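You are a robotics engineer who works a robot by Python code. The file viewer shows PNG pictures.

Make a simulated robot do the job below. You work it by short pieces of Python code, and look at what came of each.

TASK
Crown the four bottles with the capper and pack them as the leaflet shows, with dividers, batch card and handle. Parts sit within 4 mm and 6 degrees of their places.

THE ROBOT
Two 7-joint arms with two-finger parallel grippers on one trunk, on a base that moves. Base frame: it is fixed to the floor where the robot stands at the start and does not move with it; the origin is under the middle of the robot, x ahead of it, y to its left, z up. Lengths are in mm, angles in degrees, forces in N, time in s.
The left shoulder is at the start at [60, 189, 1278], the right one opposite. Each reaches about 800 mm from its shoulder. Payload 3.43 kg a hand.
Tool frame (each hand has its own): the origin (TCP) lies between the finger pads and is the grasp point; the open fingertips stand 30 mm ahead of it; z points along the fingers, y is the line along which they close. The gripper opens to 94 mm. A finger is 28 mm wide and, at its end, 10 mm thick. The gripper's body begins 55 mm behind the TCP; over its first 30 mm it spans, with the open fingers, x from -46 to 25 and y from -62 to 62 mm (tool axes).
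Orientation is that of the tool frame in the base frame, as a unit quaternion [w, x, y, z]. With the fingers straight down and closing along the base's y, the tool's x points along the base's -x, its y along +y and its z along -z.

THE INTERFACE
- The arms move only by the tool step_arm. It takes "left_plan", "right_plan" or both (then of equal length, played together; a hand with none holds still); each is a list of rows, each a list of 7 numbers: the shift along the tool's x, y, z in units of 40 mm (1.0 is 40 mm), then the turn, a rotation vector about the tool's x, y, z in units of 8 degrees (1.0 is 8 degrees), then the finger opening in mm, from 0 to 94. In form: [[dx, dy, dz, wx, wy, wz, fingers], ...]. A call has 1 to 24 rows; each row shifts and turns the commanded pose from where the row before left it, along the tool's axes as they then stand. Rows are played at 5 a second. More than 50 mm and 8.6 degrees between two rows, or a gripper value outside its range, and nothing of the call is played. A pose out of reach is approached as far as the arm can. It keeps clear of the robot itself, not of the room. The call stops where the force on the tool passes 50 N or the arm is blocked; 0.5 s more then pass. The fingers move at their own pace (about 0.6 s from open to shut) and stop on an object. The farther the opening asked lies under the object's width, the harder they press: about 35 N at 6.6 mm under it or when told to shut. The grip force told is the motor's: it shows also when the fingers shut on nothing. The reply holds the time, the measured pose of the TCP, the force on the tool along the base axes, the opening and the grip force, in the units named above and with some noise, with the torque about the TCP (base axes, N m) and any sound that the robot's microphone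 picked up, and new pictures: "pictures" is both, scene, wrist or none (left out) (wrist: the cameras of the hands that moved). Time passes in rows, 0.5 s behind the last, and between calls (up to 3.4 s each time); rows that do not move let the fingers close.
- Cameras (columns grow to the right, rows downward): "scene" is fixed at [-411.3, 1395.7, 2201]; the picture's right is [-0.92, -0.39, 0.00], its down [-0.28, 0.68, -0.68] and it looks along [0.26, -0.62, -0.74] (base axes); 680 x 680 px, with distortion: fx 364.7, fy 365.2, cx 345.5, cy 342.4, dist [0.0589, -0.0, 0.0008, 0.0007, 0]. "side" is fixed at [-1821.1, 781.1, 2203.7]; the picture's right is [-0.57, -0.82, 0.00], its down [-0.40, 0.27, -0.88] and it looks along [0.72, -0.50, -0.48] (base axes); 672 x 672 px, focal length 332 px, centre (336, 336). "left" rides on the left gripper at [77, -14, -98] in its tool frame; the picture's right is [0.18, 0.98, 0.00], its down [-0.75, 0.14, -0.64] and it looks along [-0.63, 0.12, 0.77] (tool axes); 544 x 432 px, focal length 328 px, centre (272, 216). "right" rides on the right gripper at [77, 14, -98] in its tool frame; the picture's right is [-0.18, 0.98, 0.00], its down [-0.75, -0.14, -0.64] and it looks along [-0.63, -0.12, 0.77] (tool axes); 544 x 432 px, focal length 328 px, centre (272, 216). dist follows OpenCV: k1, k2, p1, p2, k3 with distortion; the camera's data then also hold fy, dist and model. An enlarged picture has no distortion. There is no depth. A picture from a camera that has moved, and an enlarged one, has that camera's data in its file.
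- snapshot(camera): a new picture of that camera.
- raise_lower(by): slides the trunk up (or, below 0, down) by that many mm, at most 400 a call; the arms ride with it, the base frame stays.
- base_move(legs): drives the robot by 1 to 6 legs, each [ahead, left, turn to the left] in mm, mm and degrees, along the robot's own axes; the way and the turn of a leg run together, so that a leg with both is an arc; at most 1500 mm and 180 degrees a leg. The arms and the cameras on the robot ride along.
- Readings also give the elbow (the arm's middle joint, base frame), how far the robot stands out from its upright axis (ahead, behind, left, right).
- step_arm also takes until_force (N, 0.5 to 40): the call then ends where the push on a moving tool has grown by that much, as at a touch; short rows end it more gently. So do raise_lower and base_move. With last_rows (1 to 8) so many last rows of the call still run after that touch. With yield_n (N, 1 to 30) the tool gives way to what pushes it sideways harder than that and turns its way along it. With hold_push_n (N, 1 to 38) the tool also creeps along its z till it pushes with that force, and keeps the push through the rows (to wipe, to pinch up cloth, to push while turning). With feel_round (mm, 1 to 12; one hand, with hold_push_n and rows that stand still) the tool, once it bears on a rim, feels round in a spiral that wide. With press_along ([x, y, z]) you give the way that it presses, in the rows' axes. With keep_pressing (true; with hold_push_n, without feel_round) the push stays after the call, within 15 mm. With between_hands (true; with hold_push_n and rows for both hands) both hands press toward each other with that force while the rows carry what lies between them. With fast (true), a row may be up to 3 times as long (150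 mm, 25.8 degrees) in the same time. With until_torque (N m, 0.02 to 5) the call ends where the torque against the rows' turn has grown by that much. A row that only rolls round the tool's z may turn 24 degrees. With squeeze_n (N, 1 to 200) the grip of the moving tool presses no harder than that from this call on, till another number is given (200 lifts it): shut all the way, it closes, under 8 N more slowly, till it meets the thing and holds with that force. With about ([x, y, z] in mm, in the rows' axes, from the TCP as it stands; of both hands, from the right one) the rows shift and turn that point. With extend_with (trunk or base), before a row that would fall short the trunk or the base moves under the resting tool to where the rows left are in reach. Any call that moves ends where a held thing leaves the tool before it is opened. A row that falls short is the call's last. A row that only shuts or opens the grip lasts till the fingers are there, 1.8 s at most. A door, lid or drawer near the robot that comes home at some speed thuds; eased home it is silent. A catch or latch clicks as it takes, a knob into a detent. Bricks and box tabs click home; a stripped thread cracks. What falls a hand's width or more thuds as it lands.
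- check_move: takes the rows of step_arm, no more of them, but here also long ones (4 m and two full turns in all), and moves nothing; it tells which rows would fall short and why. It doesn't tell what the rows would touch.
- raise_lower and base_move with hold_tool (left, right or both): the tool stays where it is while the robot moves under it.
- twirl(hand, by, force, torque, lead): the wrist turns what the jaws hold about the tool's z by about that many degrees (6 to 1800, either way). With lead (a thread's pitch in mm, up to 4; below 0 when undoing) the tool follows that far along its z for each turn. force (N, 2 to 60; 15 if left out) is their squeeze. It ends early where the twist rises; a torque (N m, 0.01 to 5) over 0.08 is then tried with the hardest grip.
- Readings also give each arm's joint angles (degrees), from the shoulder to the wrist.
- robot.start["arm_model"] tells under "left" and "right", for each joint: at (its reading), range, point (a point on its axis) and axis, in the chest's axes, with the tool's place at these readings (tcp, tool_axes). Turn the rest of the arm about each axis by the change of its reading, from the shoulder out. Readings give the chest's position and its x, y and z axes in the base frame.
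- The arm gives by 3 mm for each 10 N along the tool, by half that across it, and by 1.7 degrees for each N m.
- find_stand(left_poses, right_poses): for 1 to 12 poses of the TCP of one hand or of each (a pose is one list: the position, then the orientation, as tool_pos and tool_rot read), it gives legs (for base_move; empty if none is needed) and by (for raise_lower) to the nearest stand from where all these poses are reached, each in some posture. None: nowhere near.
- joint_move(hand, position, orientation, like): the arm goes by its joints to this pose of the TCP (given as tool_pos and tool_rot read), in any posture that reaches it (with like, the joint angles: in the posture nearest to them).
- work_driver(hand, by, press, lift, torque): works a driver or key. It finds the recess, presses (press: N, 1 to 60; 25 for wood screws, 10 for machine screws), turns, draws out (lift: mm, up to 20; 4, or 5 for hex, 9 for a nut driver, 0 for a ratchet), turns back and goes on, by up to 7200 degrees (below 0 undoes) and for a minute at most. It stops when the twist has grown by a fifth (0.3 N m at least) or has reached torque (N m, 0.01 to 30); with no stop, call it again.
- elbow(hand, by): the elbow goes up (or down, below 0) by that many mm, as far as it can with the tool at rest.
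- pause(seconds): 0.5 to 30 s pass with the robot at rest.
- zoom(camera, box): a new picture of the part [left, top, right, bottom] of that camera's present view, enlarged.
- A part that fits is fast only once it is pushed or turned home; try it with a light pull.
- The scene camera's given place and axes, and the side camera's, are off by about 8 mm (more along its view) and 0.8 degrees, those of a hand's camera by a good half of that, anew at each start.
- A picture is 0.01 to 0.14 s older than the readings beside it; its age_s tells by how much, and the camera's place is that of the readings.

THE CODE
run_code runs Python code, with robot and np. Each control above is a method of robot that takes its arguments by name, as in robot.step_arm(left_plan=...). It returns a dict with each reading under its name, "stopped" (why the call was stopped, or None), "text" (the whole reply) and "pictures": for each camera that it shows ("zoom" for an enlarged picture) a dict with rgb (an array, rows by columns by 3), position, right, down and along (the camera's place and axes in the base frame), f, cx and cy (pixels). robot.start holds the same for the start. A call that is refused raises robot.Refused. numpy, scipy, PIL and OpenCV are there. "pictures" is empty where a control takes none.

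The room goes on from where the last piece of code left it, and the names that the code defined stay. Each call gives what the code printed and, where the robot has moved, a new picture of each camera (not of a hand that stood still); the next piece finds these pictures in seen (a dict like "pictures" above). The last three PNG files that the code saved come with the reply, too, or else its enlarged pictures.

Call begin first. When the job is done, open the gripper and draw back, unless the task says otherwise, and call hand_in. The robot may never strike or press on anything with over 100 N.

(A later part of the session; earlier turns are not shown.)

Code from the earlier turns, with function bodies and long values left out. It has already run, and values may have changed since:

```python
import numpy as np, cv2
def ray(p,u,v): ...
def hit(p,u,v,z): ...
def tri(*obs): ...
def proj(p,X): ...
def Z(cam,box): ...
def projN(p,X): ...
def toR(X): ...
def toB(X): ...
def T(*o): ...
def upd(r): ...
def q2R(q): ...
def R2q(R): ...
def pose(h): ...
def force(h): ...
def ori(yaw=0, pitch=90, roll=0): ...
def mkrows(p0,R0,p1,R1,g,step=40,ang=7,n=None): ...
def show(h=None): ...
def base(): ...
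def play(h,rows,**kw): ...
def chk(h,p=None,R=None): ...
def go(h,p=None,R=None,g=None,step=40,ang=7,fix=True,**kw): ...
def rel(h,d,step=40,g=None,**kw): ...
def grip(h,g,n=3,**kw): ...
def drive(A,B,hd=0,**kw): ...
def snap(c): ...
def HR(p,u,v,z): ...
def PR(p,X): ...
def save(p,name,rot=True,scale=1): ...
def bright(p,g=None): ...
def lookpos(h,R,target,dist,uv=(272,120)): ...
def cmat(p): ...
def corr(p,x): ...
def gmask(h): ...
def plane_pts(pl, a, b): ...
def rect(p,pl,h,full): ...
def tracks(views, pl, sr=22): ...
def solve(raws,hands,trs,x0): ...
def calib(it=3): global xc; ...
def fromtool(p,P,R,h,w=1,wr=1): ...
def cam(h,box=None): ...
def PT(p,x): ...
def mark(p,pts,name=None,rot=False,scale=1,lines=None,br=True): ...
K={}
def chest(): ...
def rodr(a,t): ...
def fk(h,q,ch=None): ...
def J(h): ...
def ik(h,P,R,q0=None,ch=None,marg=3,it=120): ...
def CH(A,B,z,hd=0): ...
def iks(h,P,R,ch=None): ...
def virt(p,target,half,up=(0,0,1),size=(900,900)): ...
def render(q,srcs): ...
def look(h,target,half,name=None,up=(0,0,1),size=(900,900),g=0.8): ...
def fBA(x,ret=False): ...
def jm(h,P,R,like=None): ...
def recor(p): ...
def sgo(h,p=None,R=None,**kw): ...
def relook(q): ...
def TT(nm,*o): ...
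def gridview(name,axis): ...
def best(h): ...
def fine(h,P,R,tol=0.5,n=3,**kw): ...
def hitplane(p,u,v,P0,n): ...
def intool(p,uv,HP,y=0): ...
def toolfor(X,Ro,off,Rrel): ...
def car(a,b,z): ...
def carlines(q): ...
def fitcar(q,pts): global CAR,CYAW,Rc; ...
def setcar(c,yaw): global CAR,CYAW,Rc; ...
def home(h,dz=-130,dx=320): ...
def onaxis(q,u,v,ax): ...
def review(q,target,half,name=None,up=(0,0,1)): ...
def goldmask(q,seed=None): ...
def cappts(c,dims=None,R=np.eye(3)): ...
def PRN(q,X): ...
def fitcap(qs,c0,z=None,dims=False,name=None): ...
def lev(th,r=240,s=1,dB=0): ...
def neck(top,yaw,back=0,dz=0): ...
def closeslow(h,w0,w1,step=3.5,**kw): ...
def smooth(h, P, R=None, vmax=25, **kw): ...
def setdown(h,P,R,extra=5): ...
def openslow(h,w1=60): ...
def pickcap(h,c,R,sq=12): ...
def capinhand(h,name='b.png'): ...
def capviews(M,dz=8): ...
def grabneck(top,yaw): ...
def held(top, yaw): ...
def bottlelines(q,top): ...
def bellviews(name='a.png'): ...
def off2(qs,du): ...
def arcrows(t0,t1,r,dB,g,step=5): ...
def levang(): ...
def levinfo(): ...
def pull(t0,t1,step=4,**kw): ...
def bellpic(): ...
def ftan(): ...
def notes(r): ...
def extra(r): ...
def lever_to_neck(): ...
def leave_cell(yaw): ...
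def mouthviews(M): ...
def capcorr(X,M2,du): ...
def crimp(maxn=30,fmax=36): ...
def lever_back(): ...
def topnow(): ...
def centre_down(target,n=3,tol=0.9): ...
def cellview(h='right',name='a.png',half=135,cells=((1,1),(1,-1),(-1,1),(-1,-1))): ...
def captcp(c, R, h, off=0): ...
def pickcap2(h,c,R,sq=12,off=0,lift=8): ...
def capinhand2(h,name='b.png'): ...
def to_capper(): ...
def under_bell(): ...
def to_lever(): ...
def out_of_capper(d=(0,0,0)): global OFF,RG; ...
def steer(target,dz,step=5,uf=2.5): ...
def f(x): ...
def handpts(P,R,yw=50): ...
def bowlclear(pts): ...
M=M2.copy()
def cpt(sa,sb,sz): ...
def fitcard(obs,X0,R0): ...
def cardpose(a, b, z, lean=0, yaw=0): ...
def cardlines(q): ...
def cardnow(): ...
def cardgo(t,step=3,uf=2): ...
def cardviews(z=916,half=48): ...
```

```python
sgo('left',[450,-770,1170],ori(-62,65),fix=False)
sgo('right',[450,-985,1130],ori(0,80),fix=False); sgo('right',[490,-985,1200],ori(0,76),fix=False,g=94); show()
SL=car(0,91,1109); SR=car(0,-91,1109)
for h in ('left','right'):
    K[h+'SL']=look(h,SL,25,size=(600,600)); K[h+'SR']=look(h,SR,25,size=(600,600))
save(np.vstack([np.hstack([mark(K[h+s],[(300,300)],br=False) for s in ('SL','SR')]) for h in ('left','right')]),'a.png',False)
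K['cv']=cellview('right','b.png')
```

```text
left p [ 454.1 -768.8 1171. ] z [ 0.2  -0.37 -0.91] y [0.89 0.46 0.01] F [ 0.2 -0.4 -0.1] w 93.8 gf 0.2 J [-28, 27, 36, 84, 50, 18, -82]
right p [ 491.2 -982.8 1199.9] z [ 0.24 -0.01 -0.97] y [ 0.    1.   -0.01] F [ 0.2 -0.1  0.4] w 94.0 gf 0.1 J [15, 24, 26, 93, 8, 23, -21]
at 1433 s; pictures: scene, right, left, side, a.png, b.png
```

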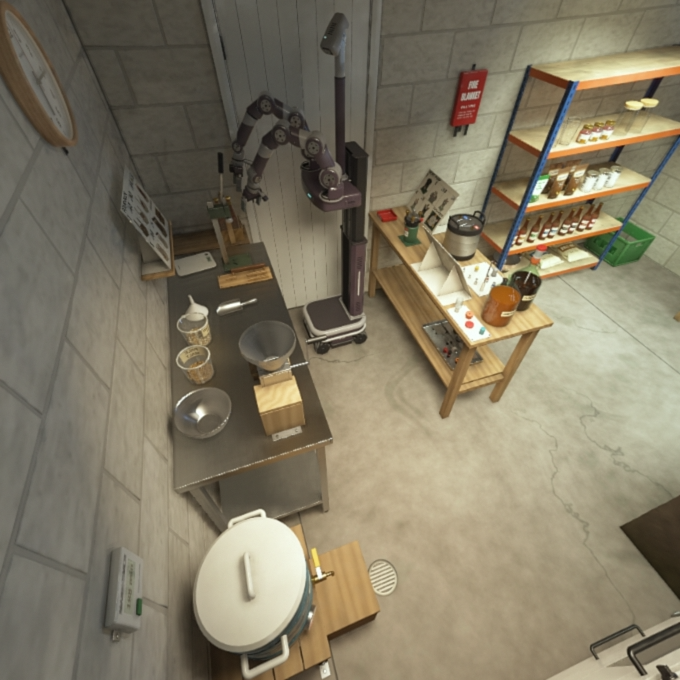

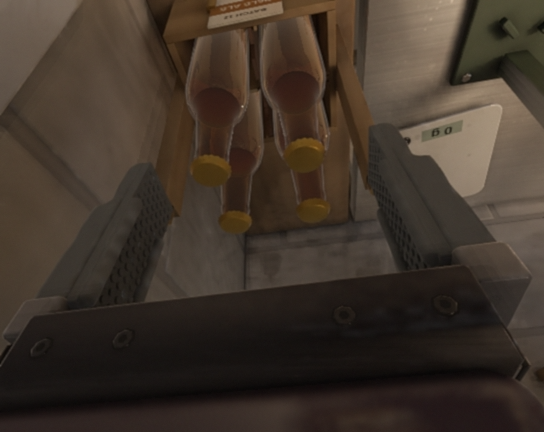

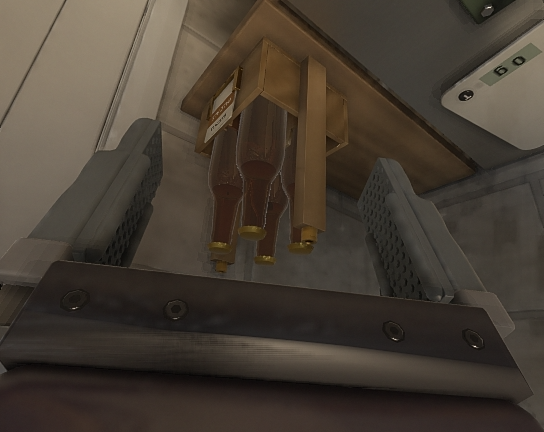

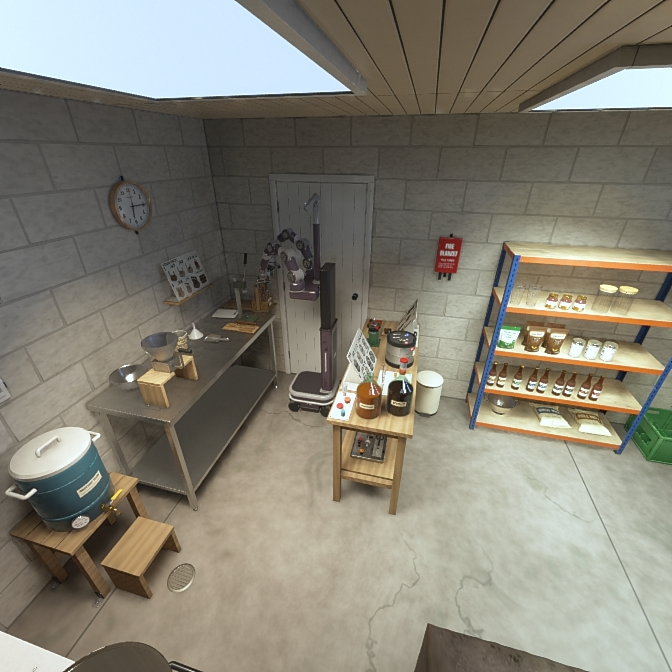

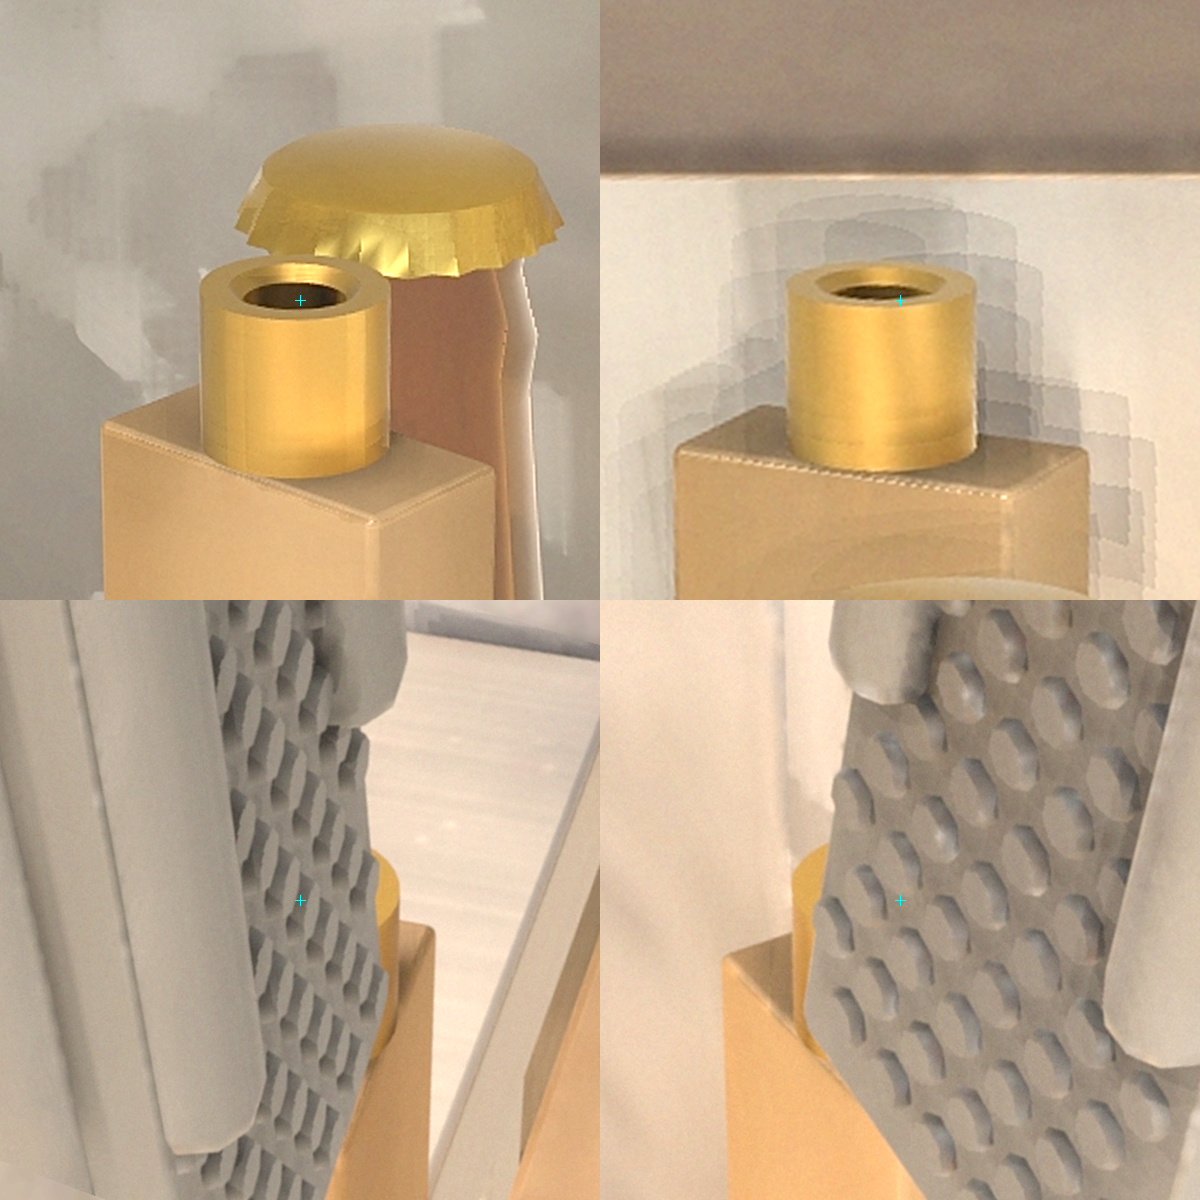

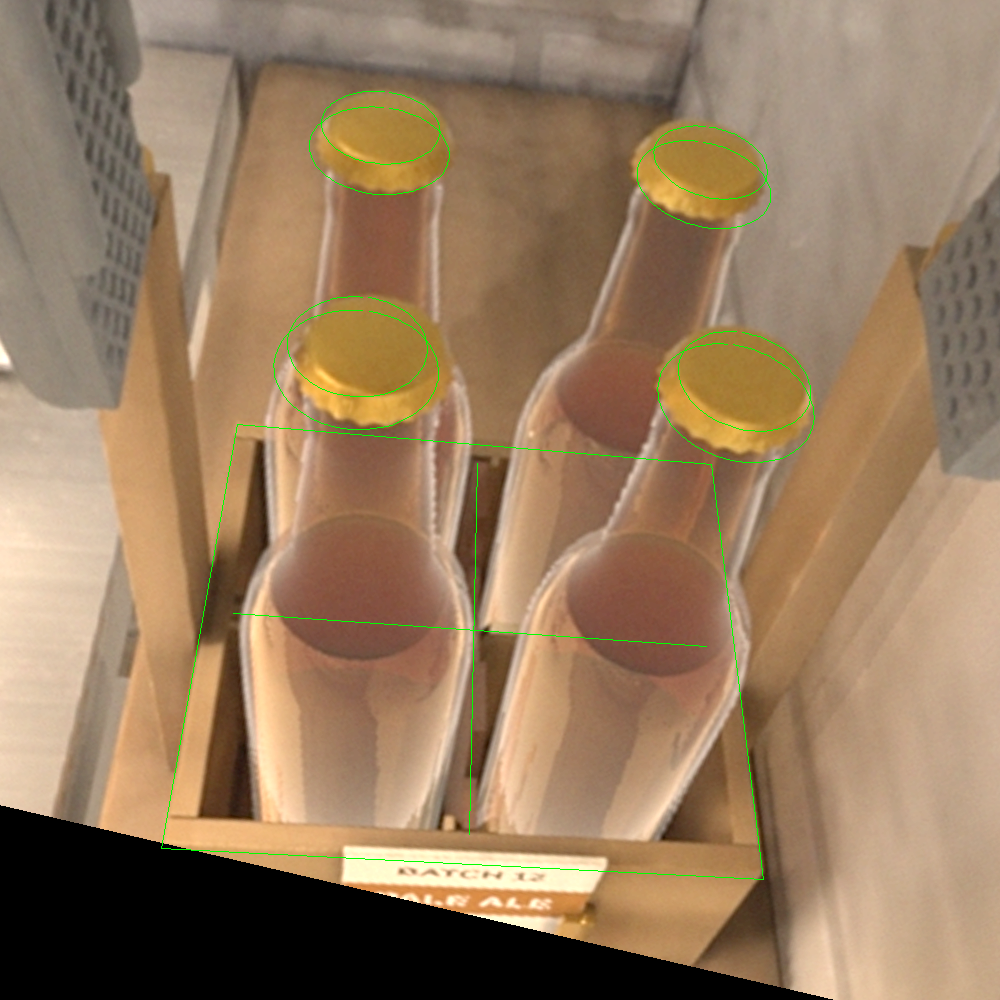

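```python
sgo('right',[520,-985,1225],ori(0,72),fix=False); show('right')
for h in ('left','right'):
    K[h+'T']=look(h,car(0,0,1100),112 if h=='right' else 70,size=(1400,700) if h=='right' else (1400,800),up=(0,0,1))
    q=K[h+'T']; L=[]
    for a in (1,-1):
        for b in (1,-1):
            P_=PRN(q,cappts(car(34.9*a,38.5*b,1093.5))); L+=[P_[72:]]
    mark(q,[PR(q,SL),PR(q,SR)],'a.png' if h=='left' else 'b.png',lines=L,br=False)
```

```text
right p [ 521.4 -983.2 1226. ] z [ 0.31  0.   -0.95] y [-0.01  1.   -0.  ] F [0.1 0.  0. ] w 94.0 gf 0.0 J [14, 25, 24, 89, 10, 24, -23]
at 1434 s; pictures: scene, right, side, a.png, b.png
```

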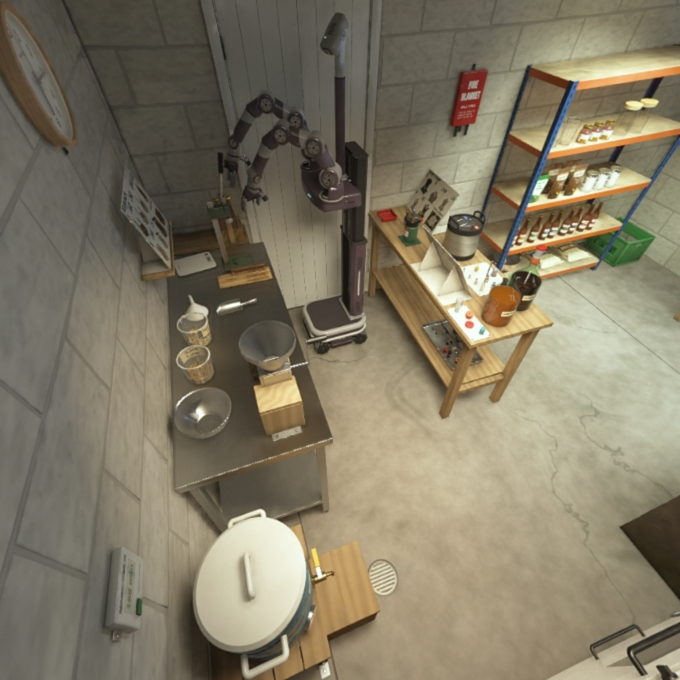

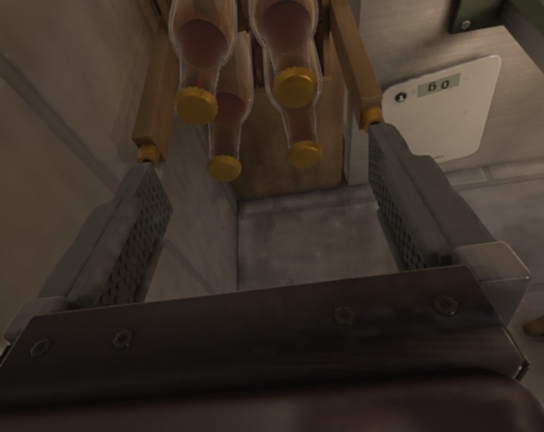

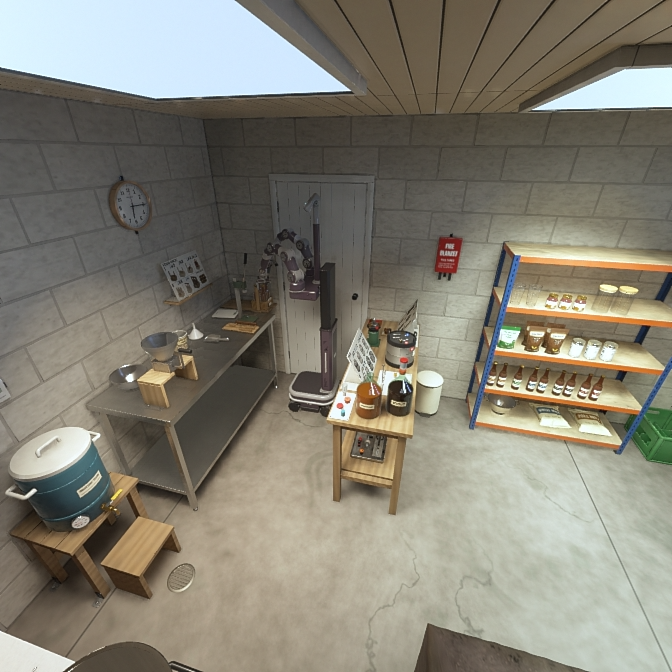

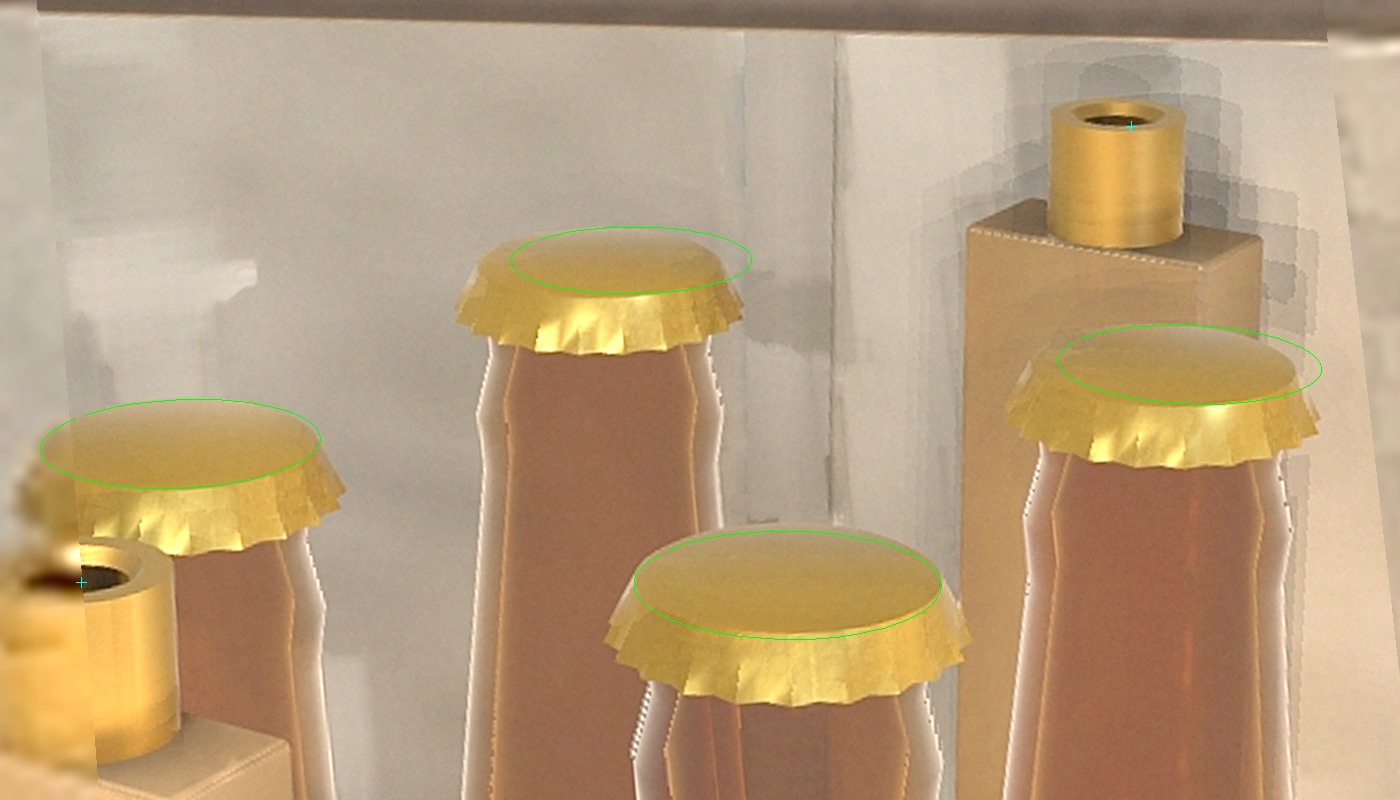

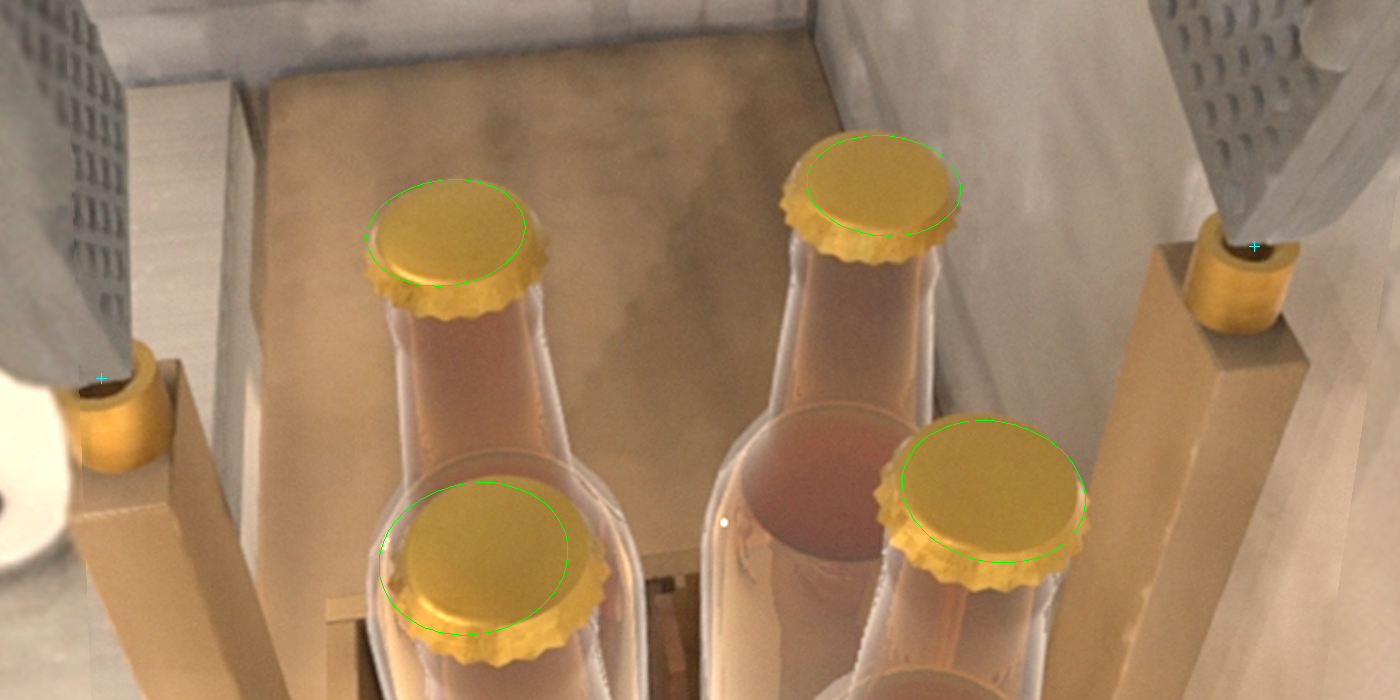

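```python
SL=TT('SL',('leftSL',295,287),('rightT',103,371)); SR=TT('SR',('leftSR',282,284),('rightT',1250,241))
print('span',np.linalg.norm(SL-SR))
c=(SL+SR)/2; yb=(SL-SR); yb[2]=0; yb/=np.linalg.norm(yb); xa=np.array([yb[1],-yb[0],0]); print(c,np.degrees(np.arctan2(xa[1],xa[0])))
caps={}
for nm,a,b in [('FL',(180,444),(455,230)),('FR',(599,263),(873,181)),('NL',(789,578),(497,552)),('NR',(1165,365),(986,484))]:
    X,e=T((K['leftT'],*a),(K['rightT'],*b)); caps[nm]=X; print(nm,X.round(1),e.round(1),'rel',((X-c)@xa).round(1),((X-c)@yb).round(1))
```

```text
SL [ 601.1 -906.6 1109.8] [0. 0.]
SR [  600.1 -1087.4  1110.2] [0.4 0.4]
span 180.85078594425863
[ 600.63 -997.02 1110.02] -0.327241950719453
FL [ 636.2 -960.5 1098.9] [0.1 0.1] rel 35.3 36.8
FR [  637.5 -1034.7  1098.8] [0.5 0.5] rel 37.1 -37.5
NL [ 566.6 -961.8 1098.7] [0.4 0.4] rel -34.2 35.0
NR [  566.8 -1035.   1099.2] [0.4 0.4] rel -33.6 -38.2
at 1434 s; pictures: none, as the robot has not moved
```

```python
print(list(K.keys()))
sgo('left',[430,-560,1200],ori(-40,70),fix=False); home('left')
print(chk('left',[560,-520,1300],ori(-5,45))['text'])
```

```text
[1, 2, 3, 4, 5, 6, 7, 10, 11, 12, 13, 14, 15, 16, 20, 21, 22, 23, 24, 25, 26, 27, 28, 29, 30, 31, 32, 33, 34, 35, 36, 37, 38, 40, 41, 42, 43, 44, 45, 46, 47, 50, 51, 52, 53, 54, 55, 56, 57, 58, 59, 60, 'c', 'a', 'b', 'h1', 's1', 'cb', 's2', 's3', 'h2', 'c1', 'c2', 'c3', 'c4', 'c5', 'c6', 'c7', 'd1', 'd2', 'leftSL', 'leftSR', 'rightSL', 'rightSR', 'cv', 'leftT', 'rightT']
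every row is in reach
at 1438 s; pictures: scene, left, side
```

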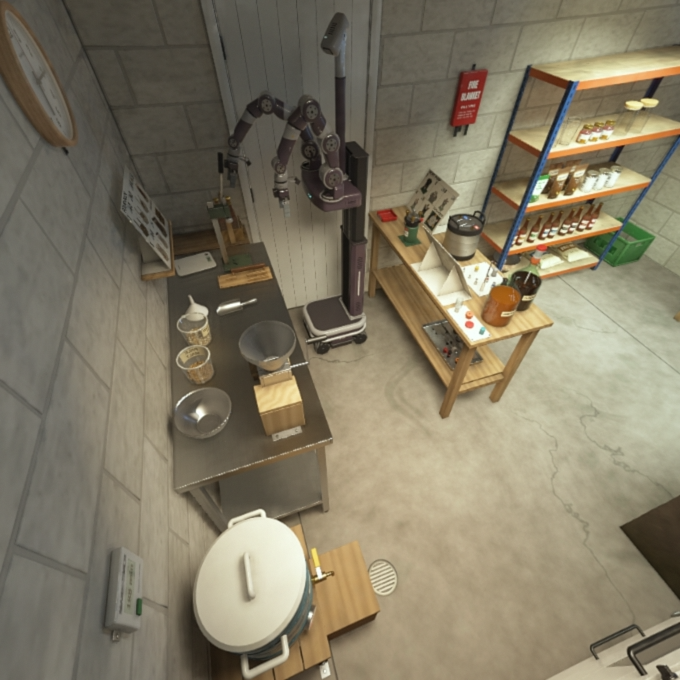

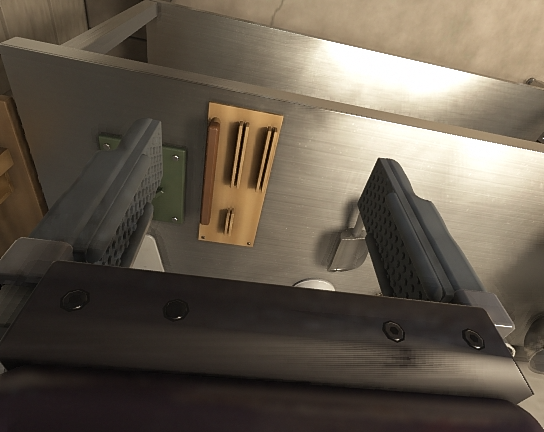

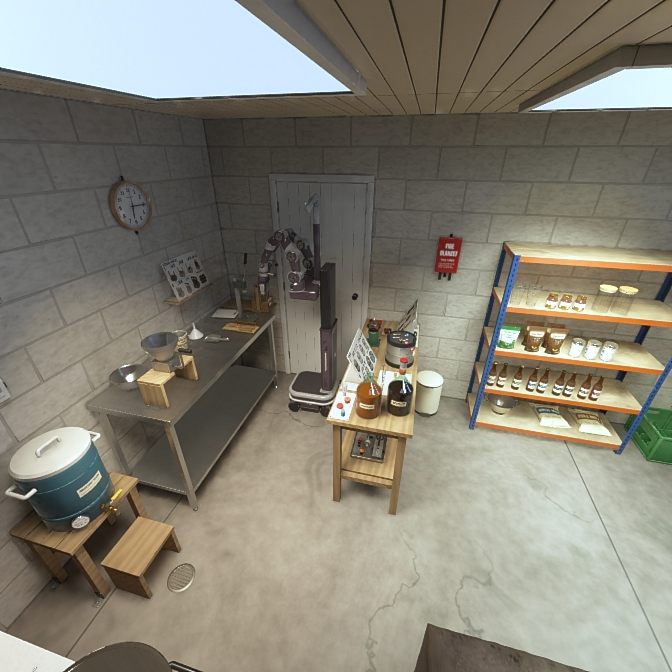

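```python
sgo('left',[560,-510,1310],ori(-3,48),fix=False); show('left')
K['L1']=look('left',[950,-430,1320],270,'a.png',size=(1500,1000))
K['L2']=look('left',[930,-590,1250],80,'b.png',size=(1100,1100))
```

```text
left p [ 565.4 -512.5 1308.5] z [ 0.66 -0.03 -0.75] y [ 0.05  1.   -0.  ] F [0.1 0.  0.3] w 93.8 gf 0.0 J [0, 9, 36, 90, 28, 5, -30]
at 1439 s; pictures: scene, left, side, a.png, b.png
```

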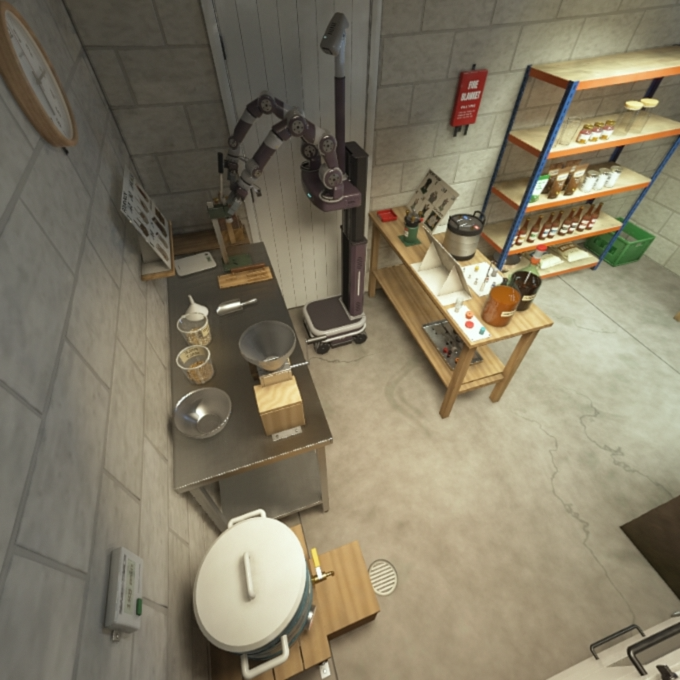

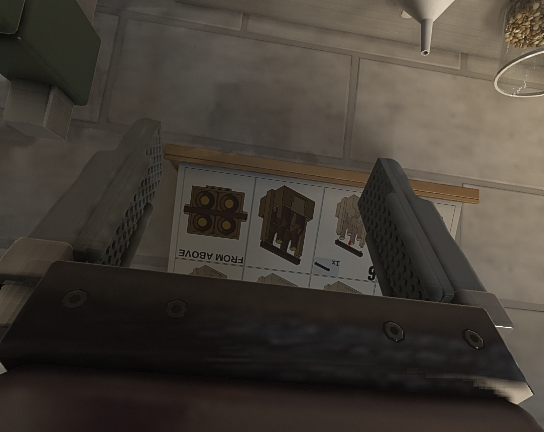

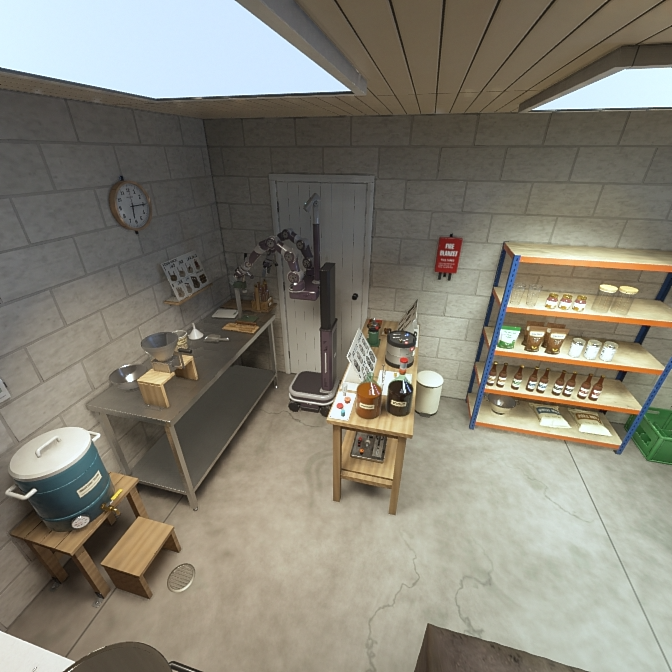

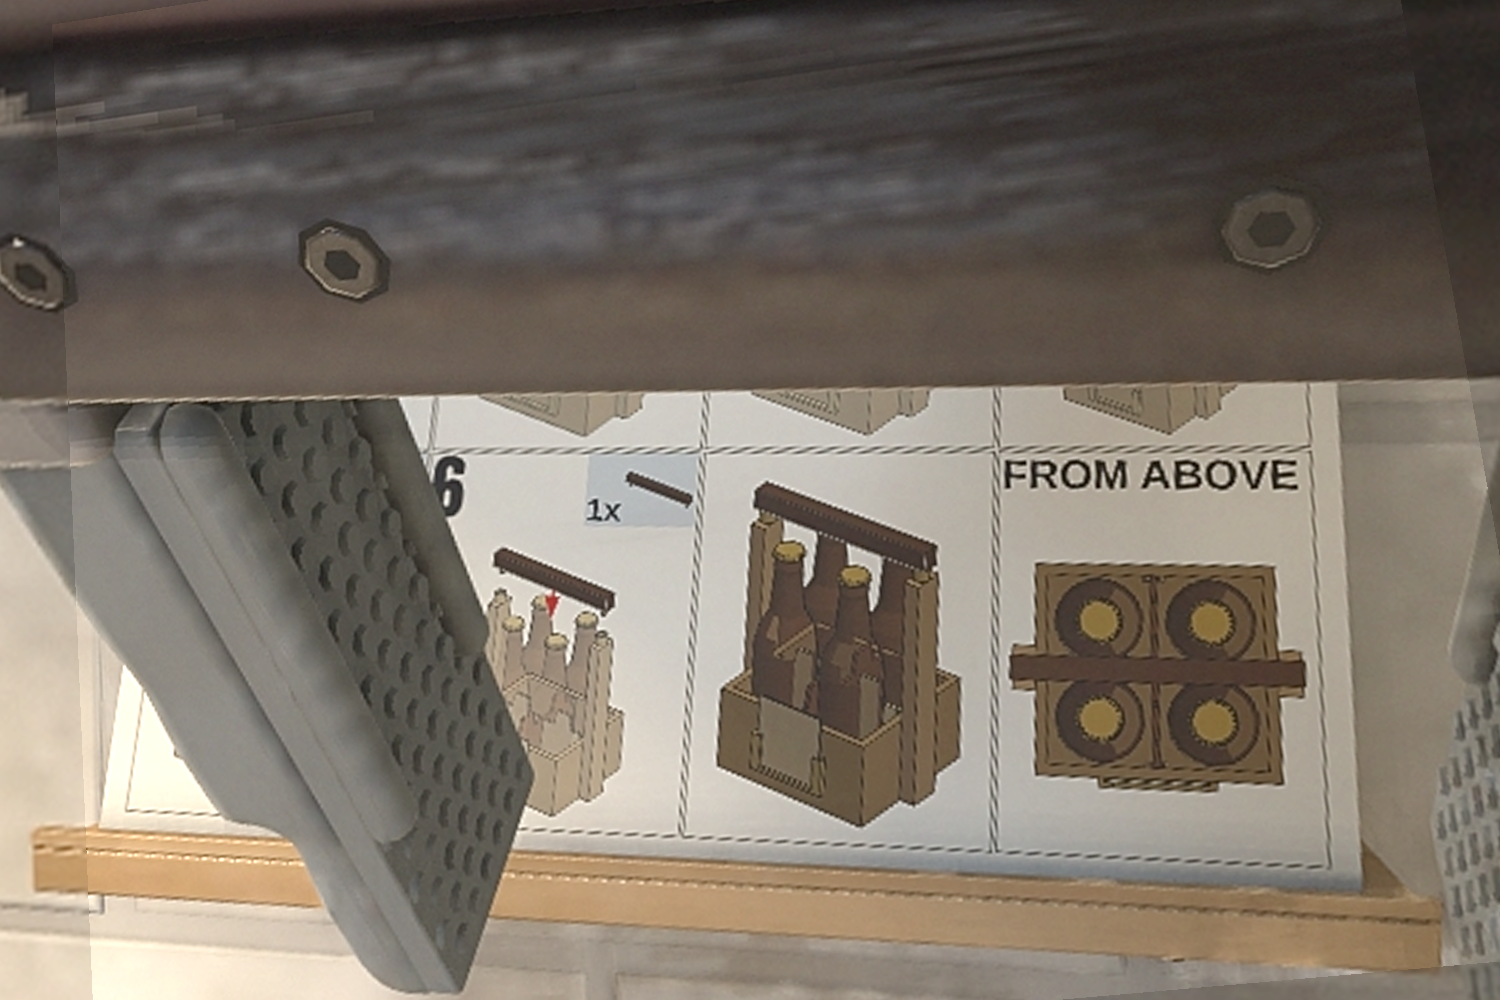

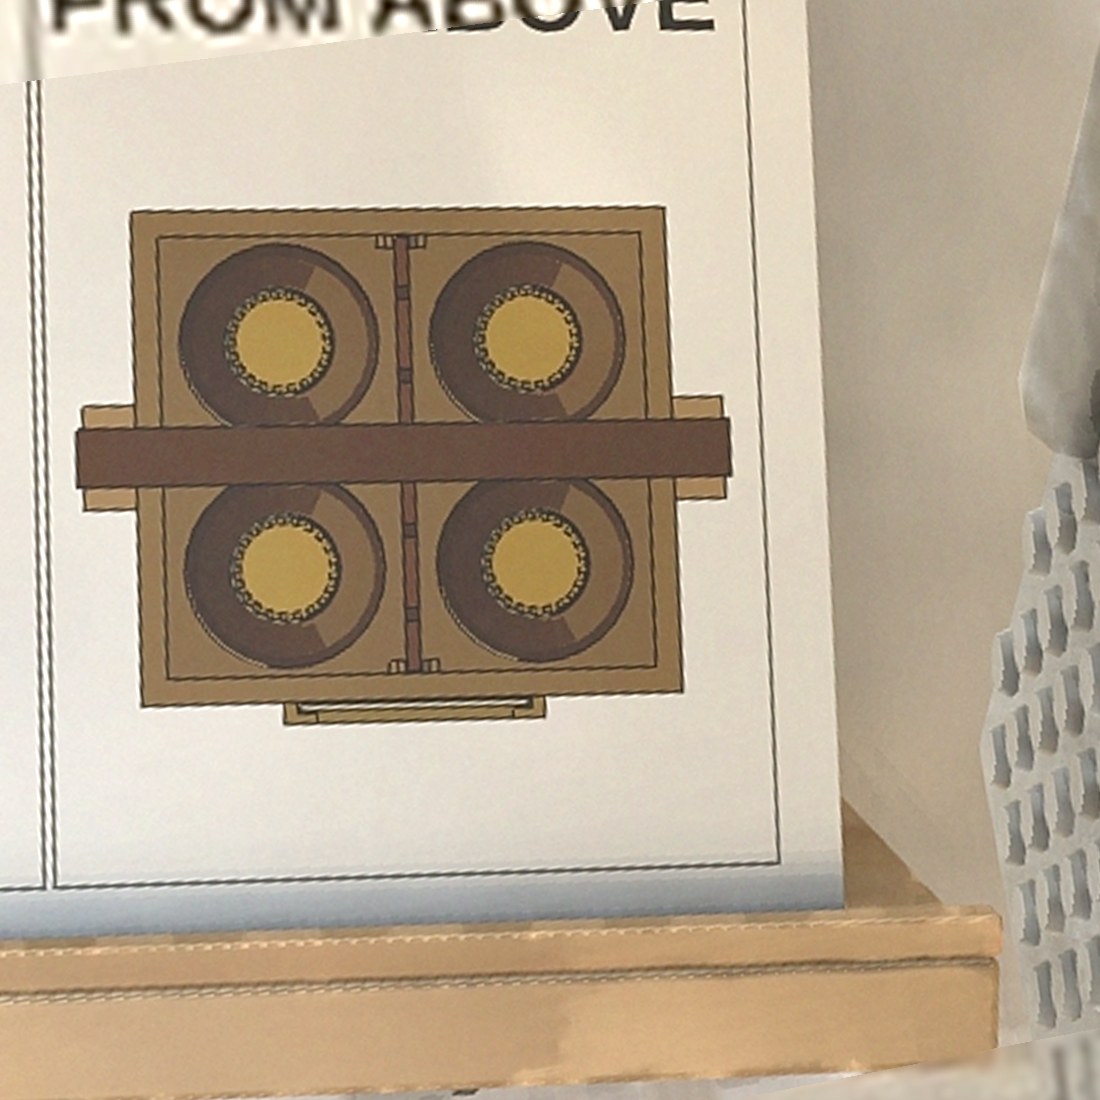

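```python
Hm=cv2.getPerspectiveTransform(np.float32([(131,212),(665,207),(683,691),(141,706)]),np.float32([(75.5,82.5),(75.5,-82.5),(-75.5,-82.5),(-75.5,82.5)]))
print(cv2.perspectiveTransform(np.float32([[(279,340),(527,336),(286,567),(536,562),(81,409),(722,396),(156,237),(657,666)]]),Hm).round(1))
home('left')
sgo('right',[470,-900,1215],ori(0,70),fix=False,g=50); show('right')
sgo('right',[470,-890,1200],ori(0,40),fix=False); show('right')
sgo('right',[460,-930,1150],ori(0,12),fix=False); show('right')
M=caps['NL'].copy(); M[2]=1098.3
sgo('right',*neck(M,0,back=75),step=20); show('right')
q=look('right',M+[0,20,-20],70,size=(900,700)); mark(q,[PR(q,M),PR(q,SL)],'a.png',lines=bottlelines(q,M),br=False)
```

```text
[[[ 35.3  38.4]
  [ 35.4 -37.9]
  [-34.5  38. ]
  [-34.7 -38.4]
  [ 15.   98.7]
  [ 15.7 -98.2]
  [ 67.7  75.1]
  [-67.6 -74.7]]]
left p [ 309.7 -502.2 1250.8] z [ 0.  0. -1.] y [-0.01  1.    0.  ] F [ 0.2 -0.1  0.4] w 93.8 gf 0.0 J [0, -3, 30, 123, 0, 30, 0]
right p [ 472.8 -902.4 1214.8] z [ 0.34  0.   -0.94] y [-0.  1.  0.] F [-0.6 -0.2  0.3] w 50.2 gf 0.0 J [4, 13, 34, 101, 5, 12, -8]
Traceback (most recent call last):
  File "code189", line 6, in <module>
    sgo('right',[470,-890,1200],ori(0,40),fix=False); show('right')
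    ~~~^^^^^^^^^^^^^^^^^^^^^^^^^^^^^^^^^^^^^^^^^^^^^
  File "code26", line 4, in sgo
    if 'every row' not in t: raise RuntimeError(t)
                             ^^^^^^^^^^^^^^^^^^^^^
RuntimeError: right hand would fall short: row 5, 6, 7, 8 (row 5: joint 2 at its end (1 is at the shoulder); short by 3.0 mm and 4.0 degrees; another posture of the arm reaches the last pose; with extend_with the robot looks for a place from which the rows are in reach)
at 1443 s; pictures: scene, right, left, side
```

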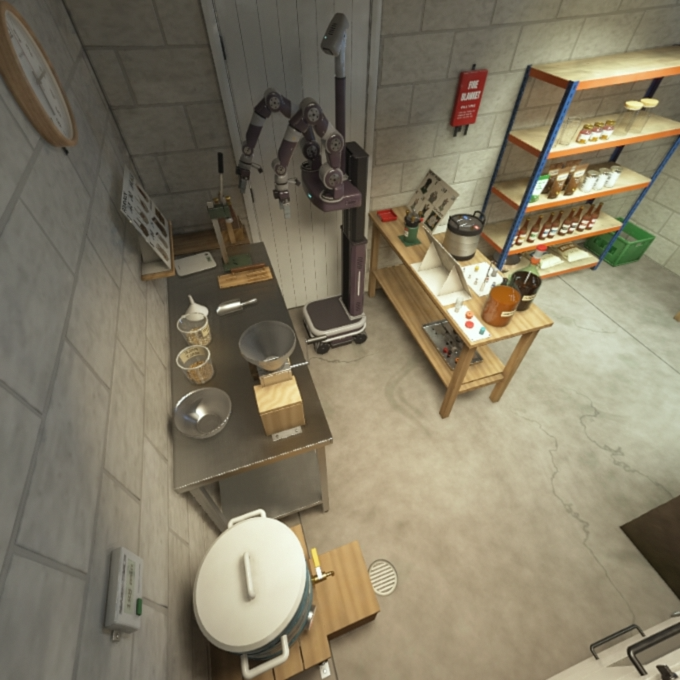

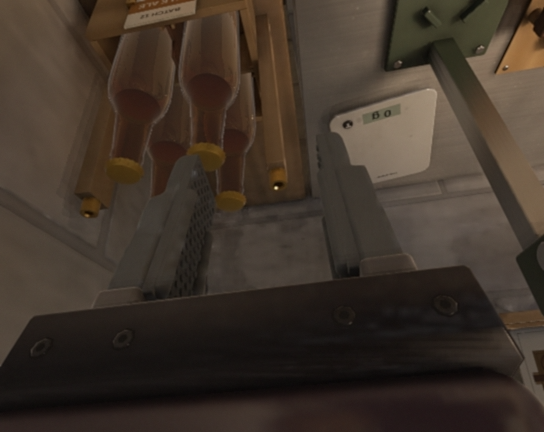

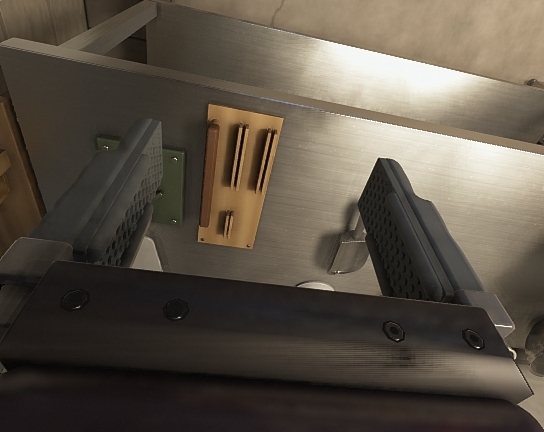

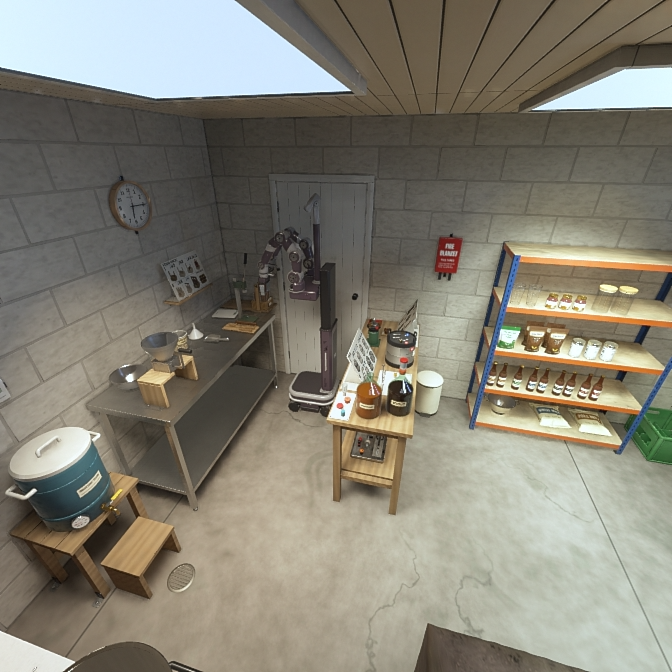

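```python
drive(105,-700,0)
R0=ori(0,90); M=caps['NL'].copy()
sgo('right',M+[-10,0,90],R0,fix=False,g=46); show('right')
sgo('right',M+[0,0,45],R0,step=12); show('right')
sgo('left',[455,-640,1190],ori(-50,68),fix=False); sgo('left',[440,-770,1160],ori(-55,62),fix=False); show('left')
def capview2(M,name='a.png',half=45):
    qs=[look('right',M,half,up=(1,0,0),size=(700,700)),look('left',M,half,size=(700,700))]; ims=[]
    for q in qs:
        P_=PRN(q,cappts(M+[0,0,-6.3])); ims.append(mark(q,[],lines=[P_[:72],P_[72:]],br=False))
    save(np.hstack(ims),name,False); return qs
qs=capview2(M); print(best('right')[0]-M)
```

```text
base [ 108.21 -698.79] 1.0 chest z 1379.5 trunk [-953.0, 37.0] t 1444.4
right p [ 555.2 -962.4 1188.6] z [-0. -0. -1.] y [-0.  1. -0.] F [ 0.1 -1.3 -0.9] w 46.0 gf 0.1 J [12, 23, 29, 93, 0, 35, -11]
right p [ 565.3 -962.2 1143.3] z [ 0.    0.01 -1.  ] y [0.01 1.   0.01] F [-0.2  0.4  0. ] w 46.0 gf 0.1 J [12, 30, 31, 89, 1, 30, -12]
left p [ 439.9 -768.8 1160.9] z [ 0.27 -0.39 -0.88] y [ 0.82  0.57 -0.  ] F [0.2 0.1 0.4] w 93.8 gf 0.0 J [-40, -13, 79, 86, 86, 7, -99]
[-0.56 -1.47 44.13]
at 1453 s; pictures: scene, right, left, side, a.png
```

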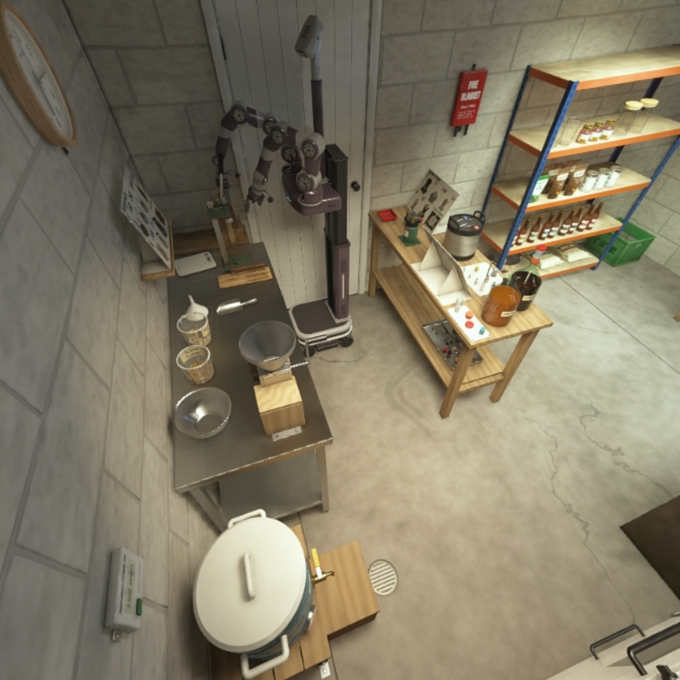

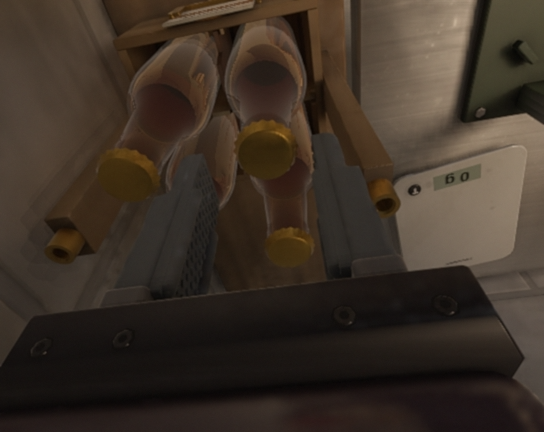

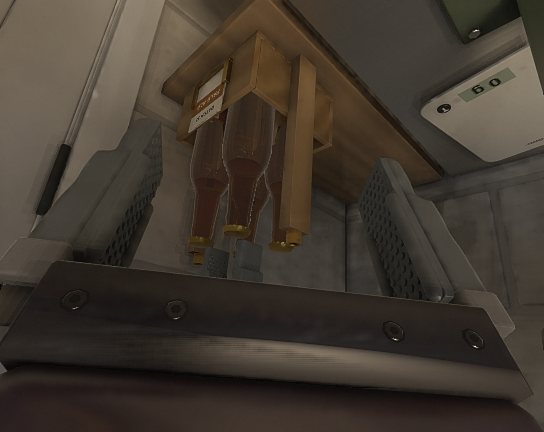

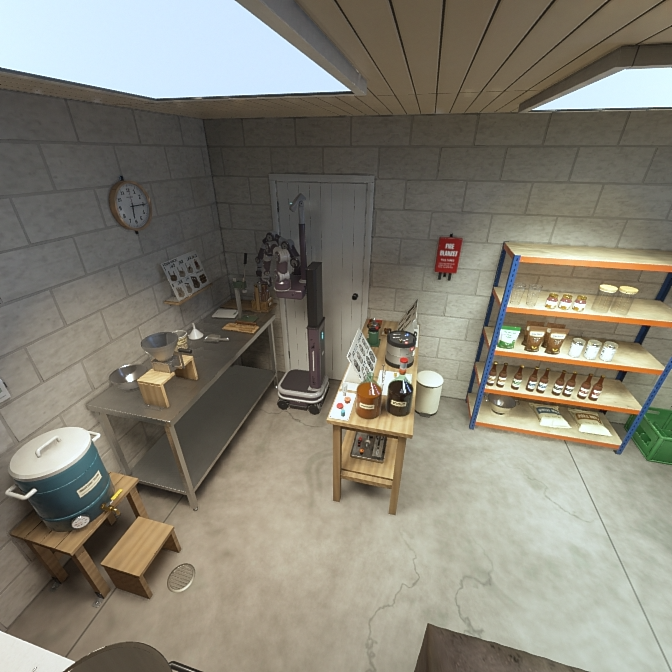

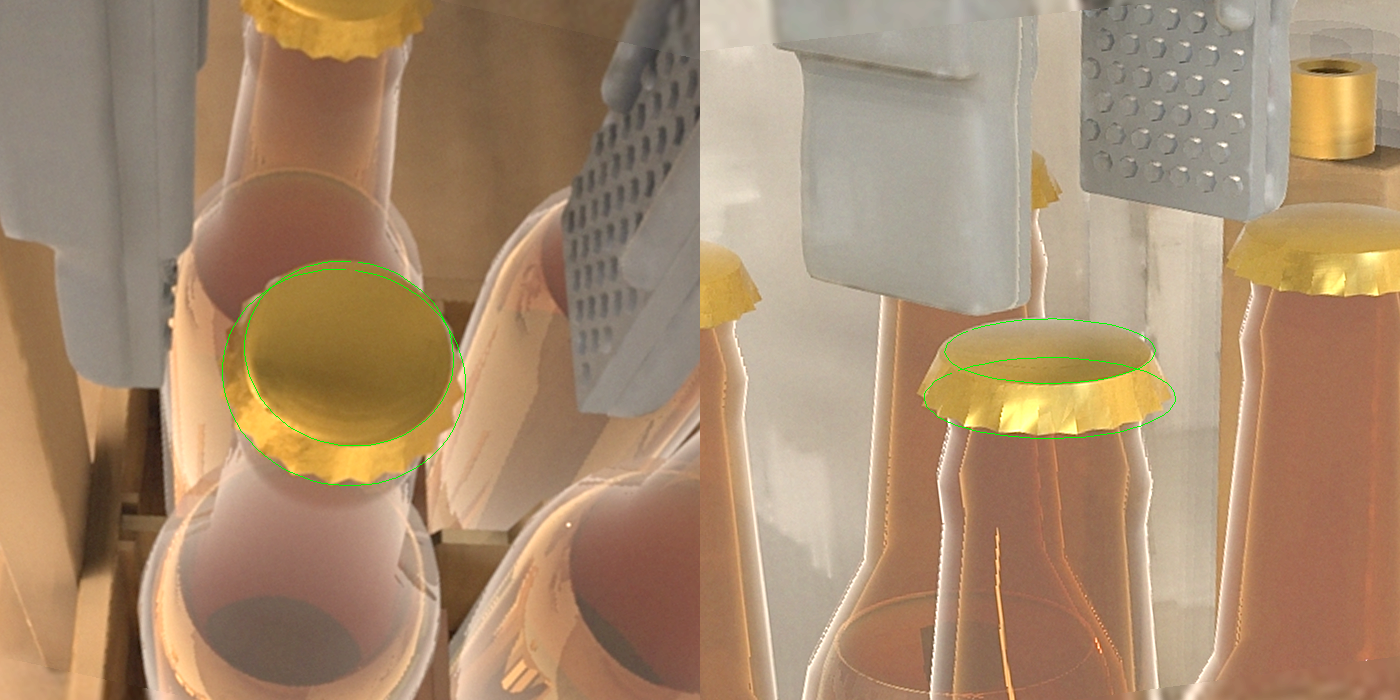

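```python
def bycrown(d0,shift):
    r=rel('right',[d0[0],d0[1],0],step=2)
    r=rel('right',[0,0,d0[2]],step=5,until_force=2.5)
    if r['stopped']: raise RuntimeError('touch')
    closeslow('right',44,28,squeeze_n=20); upd(robot.pause(seconds=0.6)); show('right')
    rel('right',[0,0,4.5],step=1.5); upd(robot.pause(seconds=0.8)); show('right')
    rel('right',list(shift)+[0],step=1); upd(robot.pause(seconds=0.6)); show('right')
    rel('right',[0,0,-4.5],step=1.5); upd(robot.pause(seconds=0.6)); show('right')
    openslow('right',46); rel('right',[0,0,28],step=7)
bycrown([0.5,1.5,-28],[-0.7,3.2])
qs=capview2(M+[-0.7,3.2,0])
```

```text
right p [ 565.2 -961.2 1115. ] z [ 0.    0.01 -1.  ] y [0.01 1.   0.01] F [ 0.2 -0.5  0.3] w 32.2 gf 19.5 J [12, 37, 25, 92, 1, 26, -12]
right p [ 566.3 -961.1 1117.3] z [ 0.    0.01 -1.  ] y [0.01 1.   0.01] F [ 0.8  0.6 -5.6] w 30.8 gf 20.0 J [12, 36, 25, 92, 1, 26, -12]
right p [ 565.6 -957.3 1119.7] z [ 0.    0.01 -1.  ] y [0.01 1.   0.01] F [-0.2 -0.2 -5.7] w 30.8 gf 20.1 J [11, 36, 25, 93, 1, 26, -11]
right p [ 566.2 -957.7 1117. ] z [ 0.    0.01 -1.  ] y [0.01 1.   0.01] F [-0.6 -0.4 -2. ] w 30.8 gf 20.1 J [11, 36, 25, 92, 1, 26, -11]
at 1466 s; pictures: scene, right, side, a.png
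```

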